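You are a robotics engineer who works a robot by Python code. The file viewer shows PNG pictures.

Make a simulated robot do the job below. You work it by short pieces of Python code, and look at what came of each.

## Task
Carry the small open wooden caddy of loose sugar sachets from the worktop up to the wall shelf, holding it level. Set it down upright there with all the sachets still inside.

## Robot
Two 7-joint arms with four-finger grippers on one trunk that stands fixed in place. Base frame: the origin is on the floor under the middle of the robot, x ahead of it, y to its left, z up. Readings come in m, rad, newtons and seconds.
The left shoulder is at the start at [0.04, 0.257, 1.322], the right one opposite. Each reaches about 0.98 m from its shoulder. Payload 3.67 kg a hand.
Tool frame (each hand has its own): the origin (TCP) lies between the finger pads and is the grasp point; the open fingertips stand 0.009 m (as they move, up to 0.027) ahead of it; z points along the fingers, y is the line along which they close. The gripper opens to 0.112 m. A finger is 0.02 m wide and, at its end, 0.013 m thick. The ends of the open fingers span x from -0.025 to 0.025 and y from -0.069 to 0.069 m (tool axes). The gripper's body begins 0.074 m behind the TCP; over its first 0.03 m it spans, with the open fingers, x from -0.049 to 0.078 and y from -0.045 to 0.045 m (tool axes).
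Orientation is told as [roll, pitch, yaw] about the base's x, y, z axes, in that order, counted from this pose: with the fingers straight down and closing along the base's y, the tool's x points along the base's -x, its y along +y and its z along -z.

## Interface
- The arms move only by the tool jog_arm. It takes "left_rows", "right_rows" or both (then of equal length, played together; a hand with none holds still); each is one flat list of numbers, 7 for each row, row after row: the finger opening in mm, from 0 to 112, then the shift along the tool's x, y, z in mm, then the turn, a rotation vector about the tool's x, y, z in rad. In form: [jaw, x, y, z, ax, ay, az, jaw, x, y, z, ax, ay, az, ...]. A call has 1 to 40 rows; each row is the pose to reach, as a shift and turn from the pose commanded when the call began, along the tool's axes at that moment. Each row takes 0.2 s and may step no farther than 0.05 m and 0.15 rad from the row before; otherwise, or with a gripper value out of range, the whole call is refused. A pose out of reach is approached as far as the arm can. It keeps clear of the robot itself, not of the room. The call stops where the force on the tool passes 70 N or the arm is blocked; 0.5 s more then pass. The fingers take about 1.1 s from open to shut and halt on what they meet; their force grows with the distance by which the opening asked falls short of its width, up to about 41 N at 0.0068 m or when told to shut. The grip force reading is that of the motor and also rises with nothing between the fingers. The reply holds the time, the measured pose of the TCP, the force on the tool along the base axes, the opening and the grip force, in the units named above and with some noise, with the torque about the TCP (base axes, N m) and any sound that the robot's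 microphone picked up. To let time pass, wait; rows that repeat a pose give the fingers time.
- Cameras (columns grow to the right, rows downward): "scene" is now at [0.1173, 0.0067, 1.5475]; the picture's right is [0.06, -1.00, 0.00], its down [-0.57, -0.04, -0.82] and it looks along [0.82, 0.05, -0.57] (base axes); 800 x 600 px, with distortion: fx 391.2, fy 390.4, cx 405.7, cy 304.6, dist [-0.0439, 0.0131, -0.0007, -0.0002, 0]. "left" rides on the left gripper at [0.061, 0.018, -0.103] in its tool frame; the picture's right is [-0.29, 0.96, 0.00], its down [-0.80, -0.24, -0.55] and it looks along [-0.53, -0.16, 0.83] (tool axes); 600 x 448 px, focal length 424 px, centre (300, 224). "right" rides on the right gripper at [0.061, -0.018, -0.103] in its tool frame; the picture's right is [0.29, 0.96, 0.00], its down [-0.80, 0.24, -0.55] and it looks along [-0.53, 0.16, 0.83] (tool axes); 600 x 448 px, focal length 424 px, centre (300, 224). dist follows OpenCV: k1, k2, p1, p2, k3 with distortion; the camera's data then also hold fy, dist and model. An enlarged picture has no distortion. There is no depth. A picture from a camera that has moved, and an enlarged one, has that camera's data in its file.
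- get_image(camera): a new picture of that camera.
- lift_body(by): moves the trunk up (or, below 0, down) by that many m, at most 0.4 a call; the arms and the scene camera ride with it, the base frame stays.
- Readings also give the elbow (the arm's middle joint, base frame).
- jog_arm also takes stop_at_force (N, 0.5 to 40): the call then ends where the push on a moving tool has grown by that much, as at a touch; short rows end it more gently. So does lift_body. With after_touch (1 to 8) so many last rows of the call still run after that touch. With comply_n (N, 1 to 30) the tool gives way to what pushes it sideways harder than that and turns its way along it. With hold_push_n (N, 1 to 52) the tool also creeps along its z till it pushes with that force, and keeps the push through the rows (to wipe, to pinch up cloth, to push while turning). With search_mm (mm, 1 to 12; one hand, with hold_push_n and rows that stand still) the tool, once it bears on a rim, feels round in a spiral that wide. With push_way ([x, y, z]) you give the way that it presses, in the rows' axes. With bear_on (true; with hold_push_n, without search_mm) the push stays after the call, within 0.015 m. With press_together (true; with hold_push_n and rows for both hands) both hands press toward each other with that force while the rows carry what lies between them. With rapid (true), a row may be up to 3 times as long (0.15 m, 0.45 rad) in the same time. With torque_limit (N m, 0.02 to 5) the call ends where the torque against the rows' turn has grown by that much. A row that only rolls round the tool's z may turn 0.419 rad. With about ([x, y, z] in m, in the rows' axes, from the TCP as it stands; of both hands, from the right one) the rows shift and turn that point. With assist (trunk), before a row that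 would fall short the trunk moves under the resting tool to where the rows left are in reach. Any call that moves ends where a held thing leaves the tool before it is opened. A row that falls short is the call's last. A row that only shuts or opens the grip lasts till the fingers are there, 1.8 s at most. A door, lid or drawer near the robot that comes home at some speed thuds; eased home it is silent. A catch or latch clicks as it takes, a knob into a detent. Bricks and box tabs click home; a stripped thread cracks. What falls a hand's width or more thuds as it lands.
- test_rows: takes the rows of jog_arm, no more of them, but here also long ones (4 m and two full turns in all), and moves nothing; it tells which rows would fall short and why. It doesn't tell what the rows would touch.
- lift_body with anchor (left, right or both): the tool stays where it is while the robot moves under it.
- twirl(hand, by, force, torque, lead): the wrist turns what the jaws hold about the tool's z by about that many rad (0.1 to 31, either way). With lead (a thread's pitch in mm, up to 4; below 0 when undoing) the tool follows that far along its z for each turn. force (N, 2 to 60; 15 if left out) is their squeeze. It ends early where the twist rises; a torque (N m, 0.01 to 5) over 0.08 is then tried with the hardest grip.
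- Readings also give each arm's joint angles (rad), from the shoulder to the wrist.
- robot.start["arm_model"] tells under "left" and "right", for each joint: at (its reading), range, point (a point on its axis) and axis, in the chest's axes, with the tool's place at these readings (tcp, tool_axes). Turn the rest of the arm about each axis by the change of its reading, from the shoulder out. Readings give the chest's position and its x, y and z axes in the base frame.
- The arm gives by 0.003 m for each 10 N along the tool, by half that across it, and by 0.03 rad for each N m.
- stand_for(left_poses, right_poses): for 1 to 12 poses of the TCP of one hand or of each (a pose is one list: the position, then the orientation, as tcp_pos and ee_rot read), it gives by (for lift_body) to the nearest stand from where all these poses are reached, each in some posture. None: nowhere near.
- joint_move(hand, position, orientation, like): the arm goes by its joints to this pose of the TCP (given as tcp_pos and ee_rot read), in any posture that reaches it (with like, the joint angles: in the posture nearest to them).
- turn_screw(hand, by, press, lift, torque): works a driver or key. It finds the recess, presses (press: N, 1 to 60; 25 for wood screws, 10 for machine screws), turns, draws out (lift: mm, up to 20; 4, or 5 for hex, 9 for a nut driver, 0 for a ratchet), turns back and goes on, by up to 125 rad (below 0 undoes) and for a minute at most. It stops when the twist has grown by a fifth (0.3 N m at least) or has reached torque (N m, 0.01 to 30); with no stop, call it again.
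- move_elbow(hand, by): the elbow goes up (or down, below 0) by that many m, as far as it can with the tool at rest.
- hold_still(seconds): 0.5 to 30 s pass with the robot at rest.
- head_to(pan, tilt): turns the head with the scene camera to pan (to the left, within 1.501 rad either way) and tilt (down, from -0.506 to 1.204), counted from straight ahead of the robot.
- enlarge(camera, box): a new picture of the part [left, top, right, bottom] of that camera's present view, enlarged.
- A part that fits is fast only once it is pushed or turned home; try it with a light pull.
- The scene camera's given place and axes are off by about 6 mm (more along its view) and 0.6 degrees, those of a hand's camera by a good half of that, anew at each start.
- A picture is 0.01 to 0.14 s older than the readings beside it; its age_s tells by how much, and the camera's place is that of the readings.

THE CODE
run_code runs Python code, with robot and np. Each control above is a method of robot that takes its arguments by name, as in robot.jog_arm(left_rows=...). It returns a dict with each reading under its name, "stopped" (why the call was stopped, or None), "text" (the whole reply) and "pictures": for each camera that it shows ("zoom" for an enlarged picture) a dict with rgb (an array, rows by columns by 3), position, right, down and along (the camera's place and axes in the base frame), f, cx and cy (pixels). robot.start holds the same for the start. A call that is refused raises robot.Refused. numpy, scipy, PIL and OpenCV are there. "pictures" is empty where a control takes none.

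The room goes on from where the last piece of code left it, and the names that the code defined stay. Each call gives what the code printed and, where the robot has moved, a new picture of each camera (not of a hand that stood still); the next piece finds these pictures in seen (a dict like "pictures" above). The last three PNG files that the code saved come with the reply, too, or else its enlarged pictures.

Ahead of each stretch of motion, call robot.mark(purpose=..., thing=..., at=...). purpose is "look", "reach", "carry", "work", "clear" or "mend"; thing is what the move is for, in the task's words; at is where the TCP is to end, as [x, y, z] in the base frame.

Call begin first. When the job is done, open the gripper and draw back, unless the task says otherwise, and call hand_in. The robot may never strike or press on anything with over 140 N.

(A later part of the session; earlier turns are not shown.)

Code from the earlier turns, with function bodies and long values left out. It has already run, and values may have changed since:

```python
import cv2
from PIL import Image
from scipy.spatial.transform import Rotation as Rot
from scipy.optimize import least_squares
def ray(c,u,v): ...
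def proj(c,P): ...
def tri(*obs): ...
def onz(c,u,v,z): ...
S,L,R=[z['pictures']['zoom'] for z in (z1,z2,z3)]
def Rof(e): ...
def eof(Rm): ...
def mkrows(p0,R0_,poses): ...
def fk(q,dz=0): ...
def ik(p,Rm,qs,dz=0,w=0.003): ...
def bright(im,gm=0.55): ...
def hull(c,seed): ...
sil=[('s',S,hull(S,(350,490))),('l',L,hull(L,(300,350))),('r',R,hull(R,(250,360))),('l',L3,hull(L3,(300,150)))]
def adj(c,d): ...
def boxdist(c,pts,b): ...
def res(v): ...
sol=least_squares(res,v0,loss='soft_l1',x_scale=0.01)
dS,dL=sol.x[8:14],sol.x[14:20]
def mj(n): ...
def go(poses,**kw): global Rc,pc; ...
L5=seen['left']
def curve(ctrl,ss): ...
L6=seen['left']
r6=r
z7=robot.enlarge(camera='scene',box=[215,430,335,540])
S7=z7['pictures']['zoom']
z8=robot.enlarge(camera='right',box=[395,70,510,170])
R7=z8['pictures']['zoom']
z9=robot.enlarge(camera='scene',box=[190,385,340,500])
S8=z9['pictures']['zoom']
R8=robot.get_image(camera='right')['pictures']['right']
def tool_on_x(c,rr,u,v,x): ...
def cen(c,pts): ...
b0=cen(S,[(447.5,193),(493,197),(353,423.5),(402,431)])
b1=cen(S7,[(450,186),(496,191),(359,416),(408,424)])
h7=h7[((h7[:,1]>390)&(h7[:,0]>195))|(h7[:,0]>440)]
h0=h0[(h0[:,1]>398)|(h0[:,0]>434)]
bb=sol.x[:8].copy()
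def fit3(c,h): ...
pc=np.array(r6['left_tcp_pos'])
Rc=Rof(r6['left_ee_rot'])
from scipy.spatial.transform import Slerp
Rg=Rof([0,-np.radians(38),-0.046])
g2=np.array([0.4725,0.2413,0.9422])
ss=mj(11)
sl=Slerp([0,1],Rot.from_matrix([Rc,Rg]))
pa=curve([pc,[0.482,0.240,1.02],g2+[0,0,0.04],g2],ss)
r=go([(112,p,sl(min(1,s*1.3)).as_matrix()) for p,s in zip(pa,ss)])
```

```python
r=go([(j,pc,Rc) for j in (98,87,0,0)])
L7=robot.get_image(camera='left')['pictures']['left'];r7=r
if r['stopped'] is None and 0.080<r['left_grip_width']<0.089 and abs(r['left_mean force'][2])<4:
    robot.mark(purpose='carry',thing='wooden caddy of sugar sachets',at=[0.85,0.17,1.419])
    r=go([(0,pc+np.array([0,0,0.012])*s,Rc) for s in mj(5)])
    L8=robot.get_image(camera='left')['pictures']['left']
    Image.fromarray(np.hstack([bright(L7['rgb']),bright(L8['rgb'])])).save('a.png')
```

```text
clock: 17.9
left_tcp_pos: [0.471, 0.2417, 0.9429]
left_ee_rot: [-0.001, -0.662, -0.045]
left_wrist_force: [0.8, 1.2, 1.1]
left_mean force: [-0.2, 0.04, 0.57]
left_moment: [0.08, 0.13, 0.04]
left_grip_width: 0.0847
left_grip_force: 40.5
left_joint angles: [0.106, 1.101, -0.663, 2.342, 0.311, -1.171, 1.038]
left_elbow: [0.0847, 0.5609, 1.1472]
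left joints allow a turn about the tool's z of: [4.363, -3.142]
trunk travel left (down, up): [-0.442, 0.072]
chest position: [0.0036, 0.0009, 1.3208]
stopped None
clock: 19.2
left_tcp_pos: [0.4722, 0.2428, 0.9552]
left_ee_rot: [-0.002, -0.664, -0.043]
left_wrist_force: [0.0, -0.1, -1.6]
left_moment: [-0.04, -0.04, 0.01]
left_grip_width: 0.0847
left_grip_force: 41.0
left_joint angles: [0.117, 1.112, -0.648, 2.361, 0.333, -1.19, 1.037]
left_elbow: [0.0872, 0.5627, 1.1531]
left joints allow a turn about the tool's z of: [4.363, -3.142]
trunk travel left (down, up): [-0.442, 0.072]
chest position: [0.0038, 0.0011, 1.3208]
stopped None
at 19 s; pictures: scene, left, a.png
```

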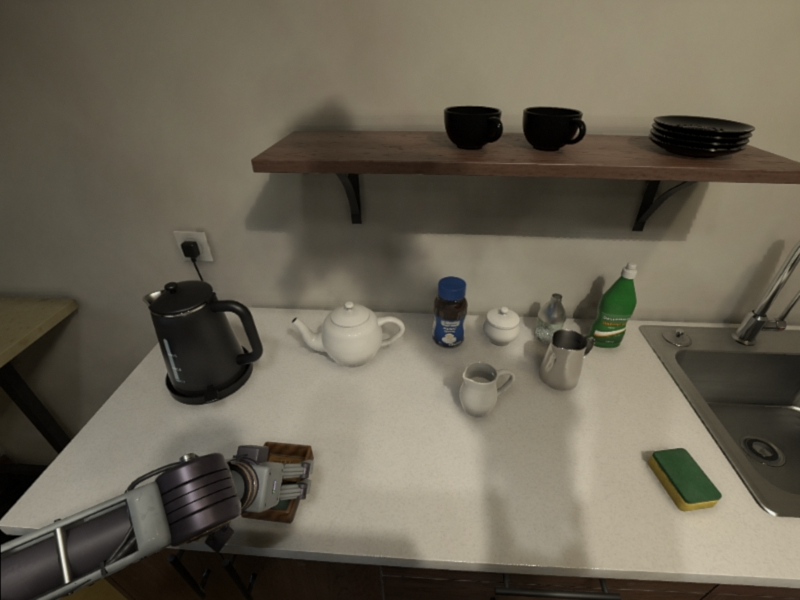

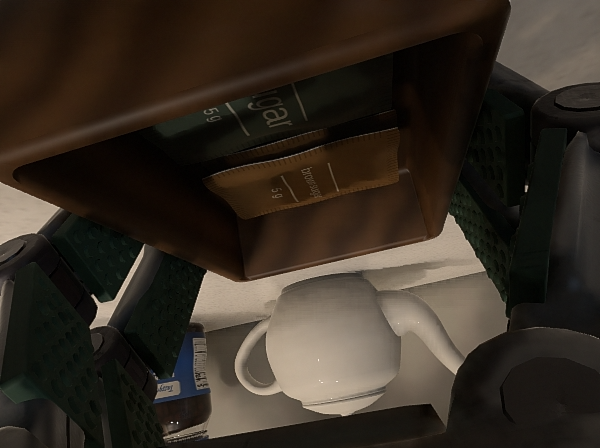

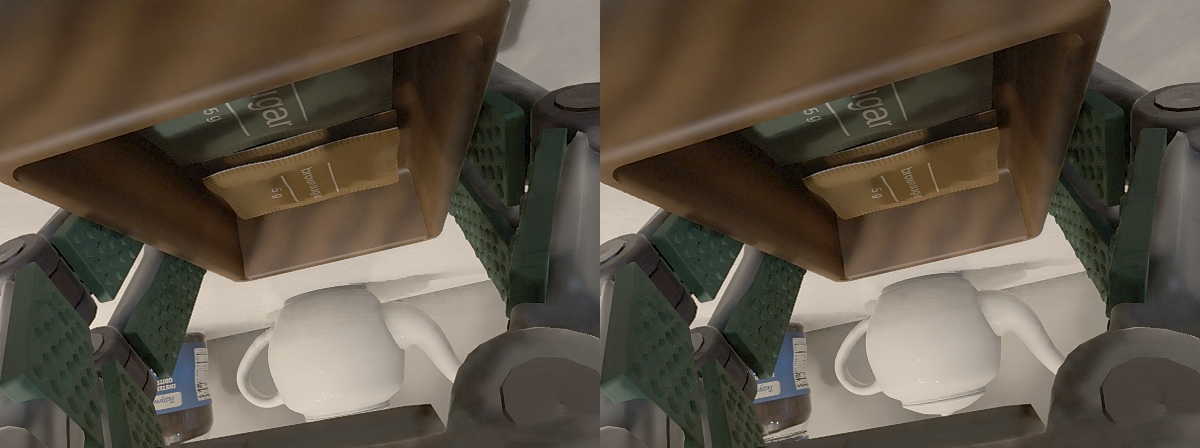

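```python
def creep(a,b):
    ga,gb=[cv2.cvtColor(bright(x['rgb']),cv2.COLOR_RGB2GRAY).astype(np.float32) for x in (a,b)]
    ga,gb=[np.clip((x-x[80:220,190:400].mean())/x[80:220,190:400].std()*25+110,0,255).astype(np.uint8) for x in (ga,gb)]
    pts=np.array([[270,115],[212,116],[277,193],[312,185],[298,200],[338,190]],np.float32)[:,None]
    n,st,_=cv2.calcOpticalFlowPyrLK(ga,gb,pts,None,winSize=(25,25))
    return np.round((n-pts)[:,0],2).tolist()
print(creep(L7,L8),creep(L8,seen['left']))
over=np.array([0.85,0.17,1.436])
path=curve([pc,pc+[0,0,0.04],[0.53,0.232,1.10],[0.595,0.215,1.28],[0.615,0.205,1.455],[0.72,0.19,1.47],[0.84,0.171,1.46],over],mj(39))
carry=[(0,p,Rg) for p in path]
print(robot.test_rows(left_rows=mkrows(pc,Rc,carry+[(0,over-[0,0,0.025],Rg)]))['text'])
```

```text
[[0.0, -0.009999999776482582], [0.03999999910593033, 0.05000000074505806], [-0.0, 0.0], [0.0, 0.05999999865889549], [0.03999999910593033, 0.03999999910593033], [0.03999999910593033, 0.05000000074505806]] [[0.0, -0.009999999776482582], [0.009999999776482582, 0.0], [0.0, -0.0], [-0.009999999776482582, 0.009999999776482582], [-0.009999999776482582, 0.0], [0.009999999776482582, 0.0]]
every row is in reach
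at 19 s; pictures: scene
```

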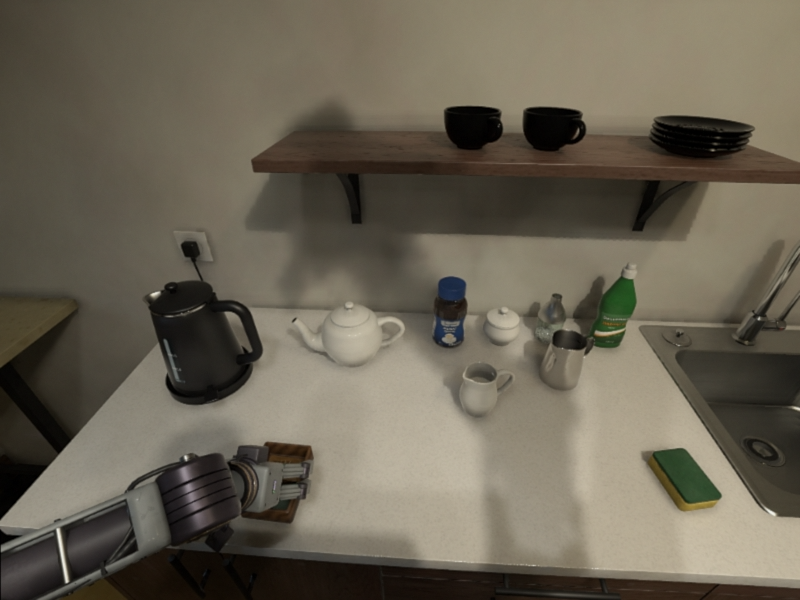

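```python
robot.mark(purpose='carry',thing='wooden caddy of sugar sachets',at=[0.85,0.17,1.419])
r=go(carry)
L9=robot.get_image(camera='left')['pictures']['left'];print(creep(L7,L9))
z6=robot.enlarge(camera='scene',box=[240,60,440,210])
```

```text
clock: 28.1
left_tcp_pos: [0.8467, 0.1708, 1.437]
left_ee_rot: [0.001, -0.664, -0.046]
left_wrist_force: [-0.6, -0.2, -1.8]
left_moment: [0.0, 0.02, -0.02]
left_grip_width: 0.0847
left_grip_force: 40.6
left_joint angles: [1.799, 0.197, -1.009, 0.677, 0.972, -1.492, 0.34]
left_elbow: [0.3757, 0.2971, 1.4163]
left joints allow a turn about the tool's z of: [3.316, -2.793]
trunk travel left (down, up): [-0.442, 0.072]
chest position: [0.0058, -0.0009, 1.3205]
stopped None
[[18.31999969482422, -5.760000228881836], [-22.360000610351562, 14.1899995803833], [74.91999816894531, -17.299999237060547], [64.33000183105469, -5.769999980926514], [121.08000183105469, -27.040000915527344], [30.299999237060547, 52.459999084472656]]
at 28 s; pictures: scene, left, 134_zoom.png
```

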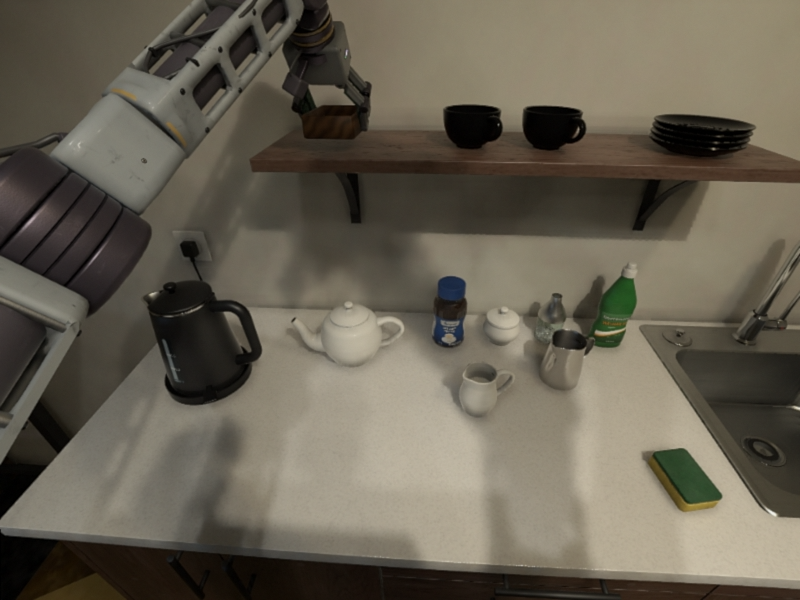

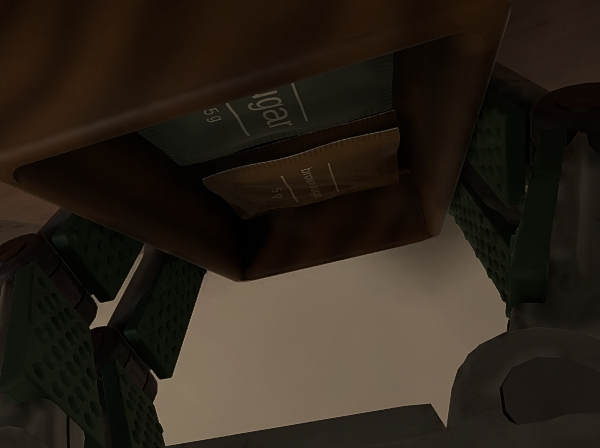

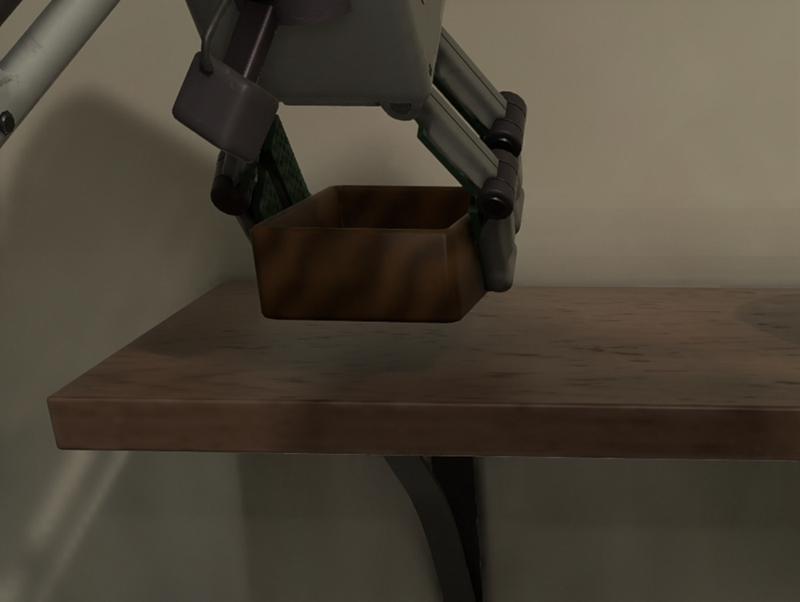

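```python
ds=[2.5,6,9.5,12,14]+list(np.arange(15.3,28,1.3))
r=go([(0,pc-np.array([0,0,d/1000]),Rc) for d in ds],stop_at_force=3.5)
z6=robot.enlarge(camera='scene',box=[260,70,420,190])
```

```text
clock: 31.7
left_tcp_pos: [0.8494, 0.1702, 1.4138]
left_ee_rot: [0.0, -0.663, -0.045]
left_wrist_force: [0.5, -0.4, -0.6]
left_moment: [-0.01, 0.03, -0.03]
left_grip_width: 0.0847
left_grip_force: 40.7
left_joint angles: [1.747, 0.229, -1.005, 0.75, 0.96, -1.484, 0.37]
left_elbow: [0.3805, 0.3086, 1.3978]
left joints allow a turn about the tool's z of: [3.316, -2.793]
trunk travel left (down, up): [-0.441, 0.073]
chest position: [0.006, -0.0011, 1.3205]
stopped in row 15 (left hand): the force on the tool changed by as much as was asked; the commanded pose now lies on the row's line, as far along as the tool got
stopped stopped in row 15 (left hand): the force on the tool changed by as much as was asked; the commanded pose now lies on the row's line, as far along as the tool got
at 32 s; pictures: scene, left, 137_zoom.png
```

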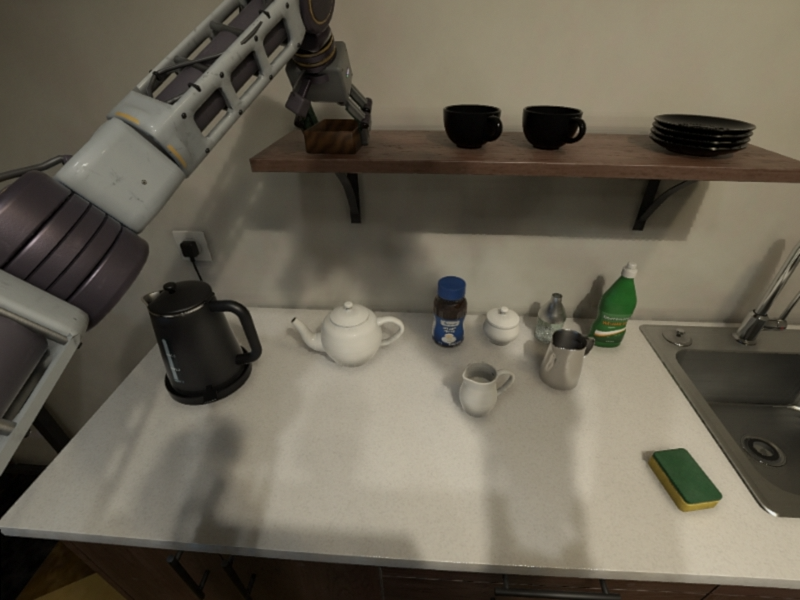

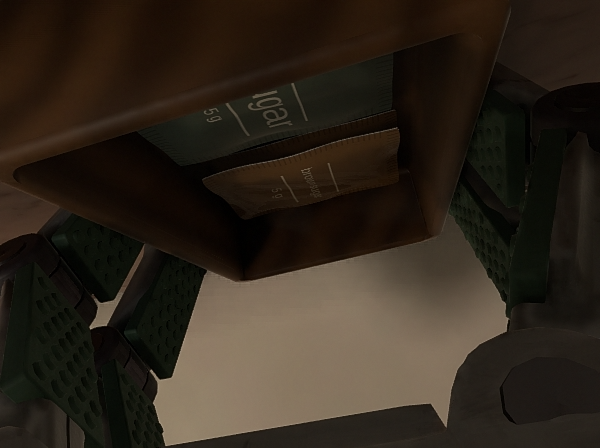

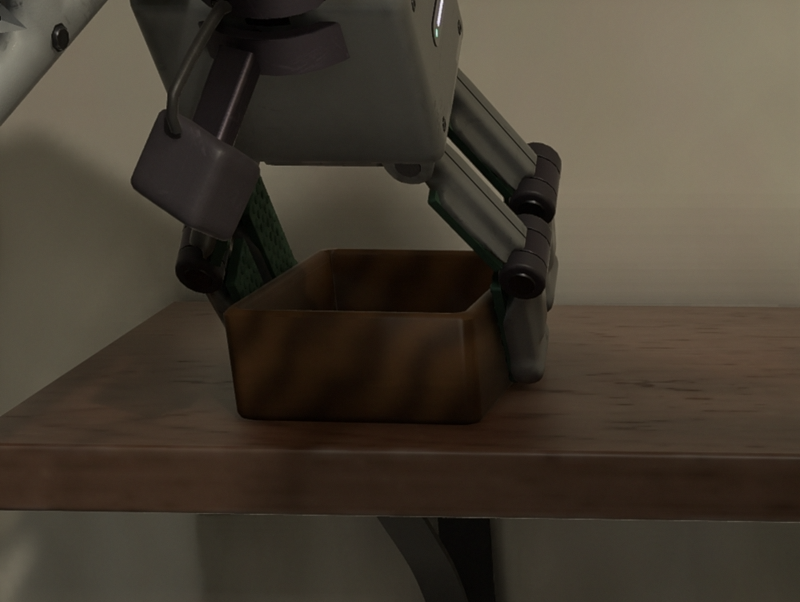

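```python
end=np.array([0.725,0.18,1.52])
pa=curve([pc,pc+[-0.02,0.001,0.05],pc+[-0.07,0.004,0.09],end],mj(10))
poses=[(j,pc,Rc) for j in (90,100,112)]+[(112,p,Rc) for p in pa]
t=robot.test_rows(left_rows=mkrows(pc,Rc,poses))['text'];print(t)
if t.startswith('every row'):
    robot.mark(purpose='clear',thing='wooden caddy of sugar sachets',at=list(map(float,end)))
    r=go(poses)
    za=robot.enlarge(camera='scene',box=[260,70,420,190])['pictures']['zoom']
    Lf=robot.get_image(camera='left')['pictures']['left']
    Image.fromarray(bright(za['rgb'])).save('a.png')
    Image.fromarray(bright(Lf['rgb'])[::-1,::-1].copy()).resize((1200,896),Image.LANCZOS).save('b.png')
```

```text
every row is in reach
clock: 35.9
left_tcp_pos: [0.7249, 0.1786, 1.5204]
left_ee_rot: [0.0, -0.663, -0.045]
left_wrist_force: [0.2, -0.5, -0.7]
left_moment: [0.01, -0.02, -0.03]
left_grip_width: 0.1118
left_grip_force: 0.1
left_joint angles: [1.815, 0.401, -0.918, 1.166, 1.033, -1.801, 0.532]
left_elbow: [0.3587, 0.3711, 1.4212]
left joints allow a turn about the tool's z of: [3.491, -2.618]
trunk travel left (down, up): [-0.441, 0.073]
chest position: [0.006, 0.0008, 1.3211]
stopped None
at 36 s; pictures: scene, left, a.png, b.png
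```

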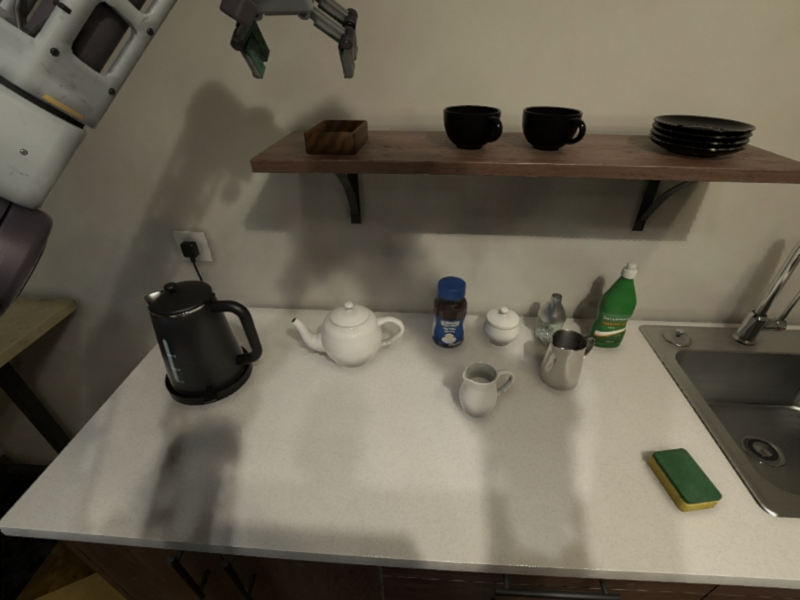

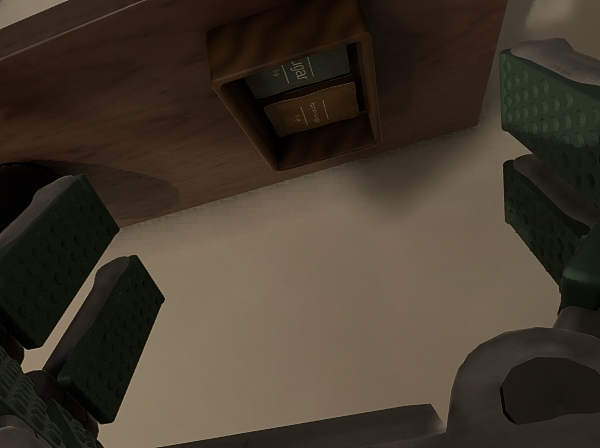

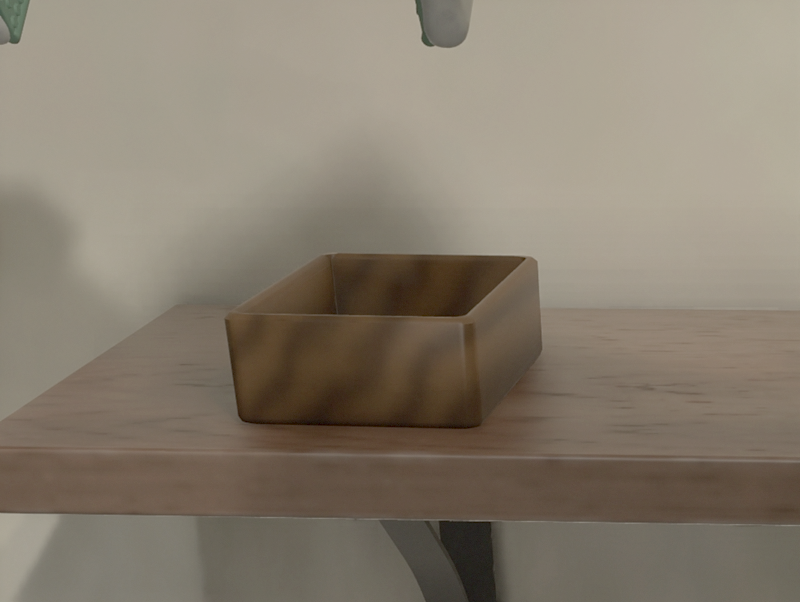

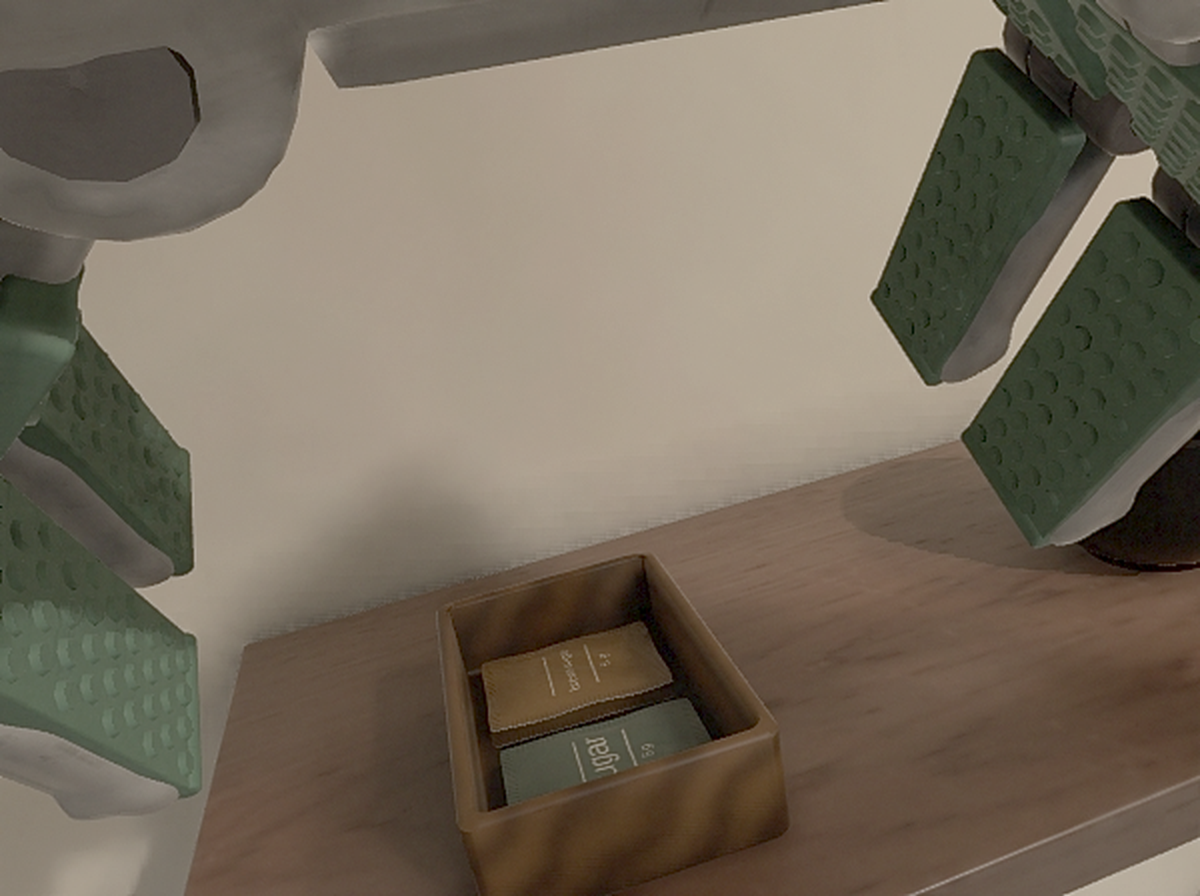

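Request:
hand_in()

```text
Handed in.
```

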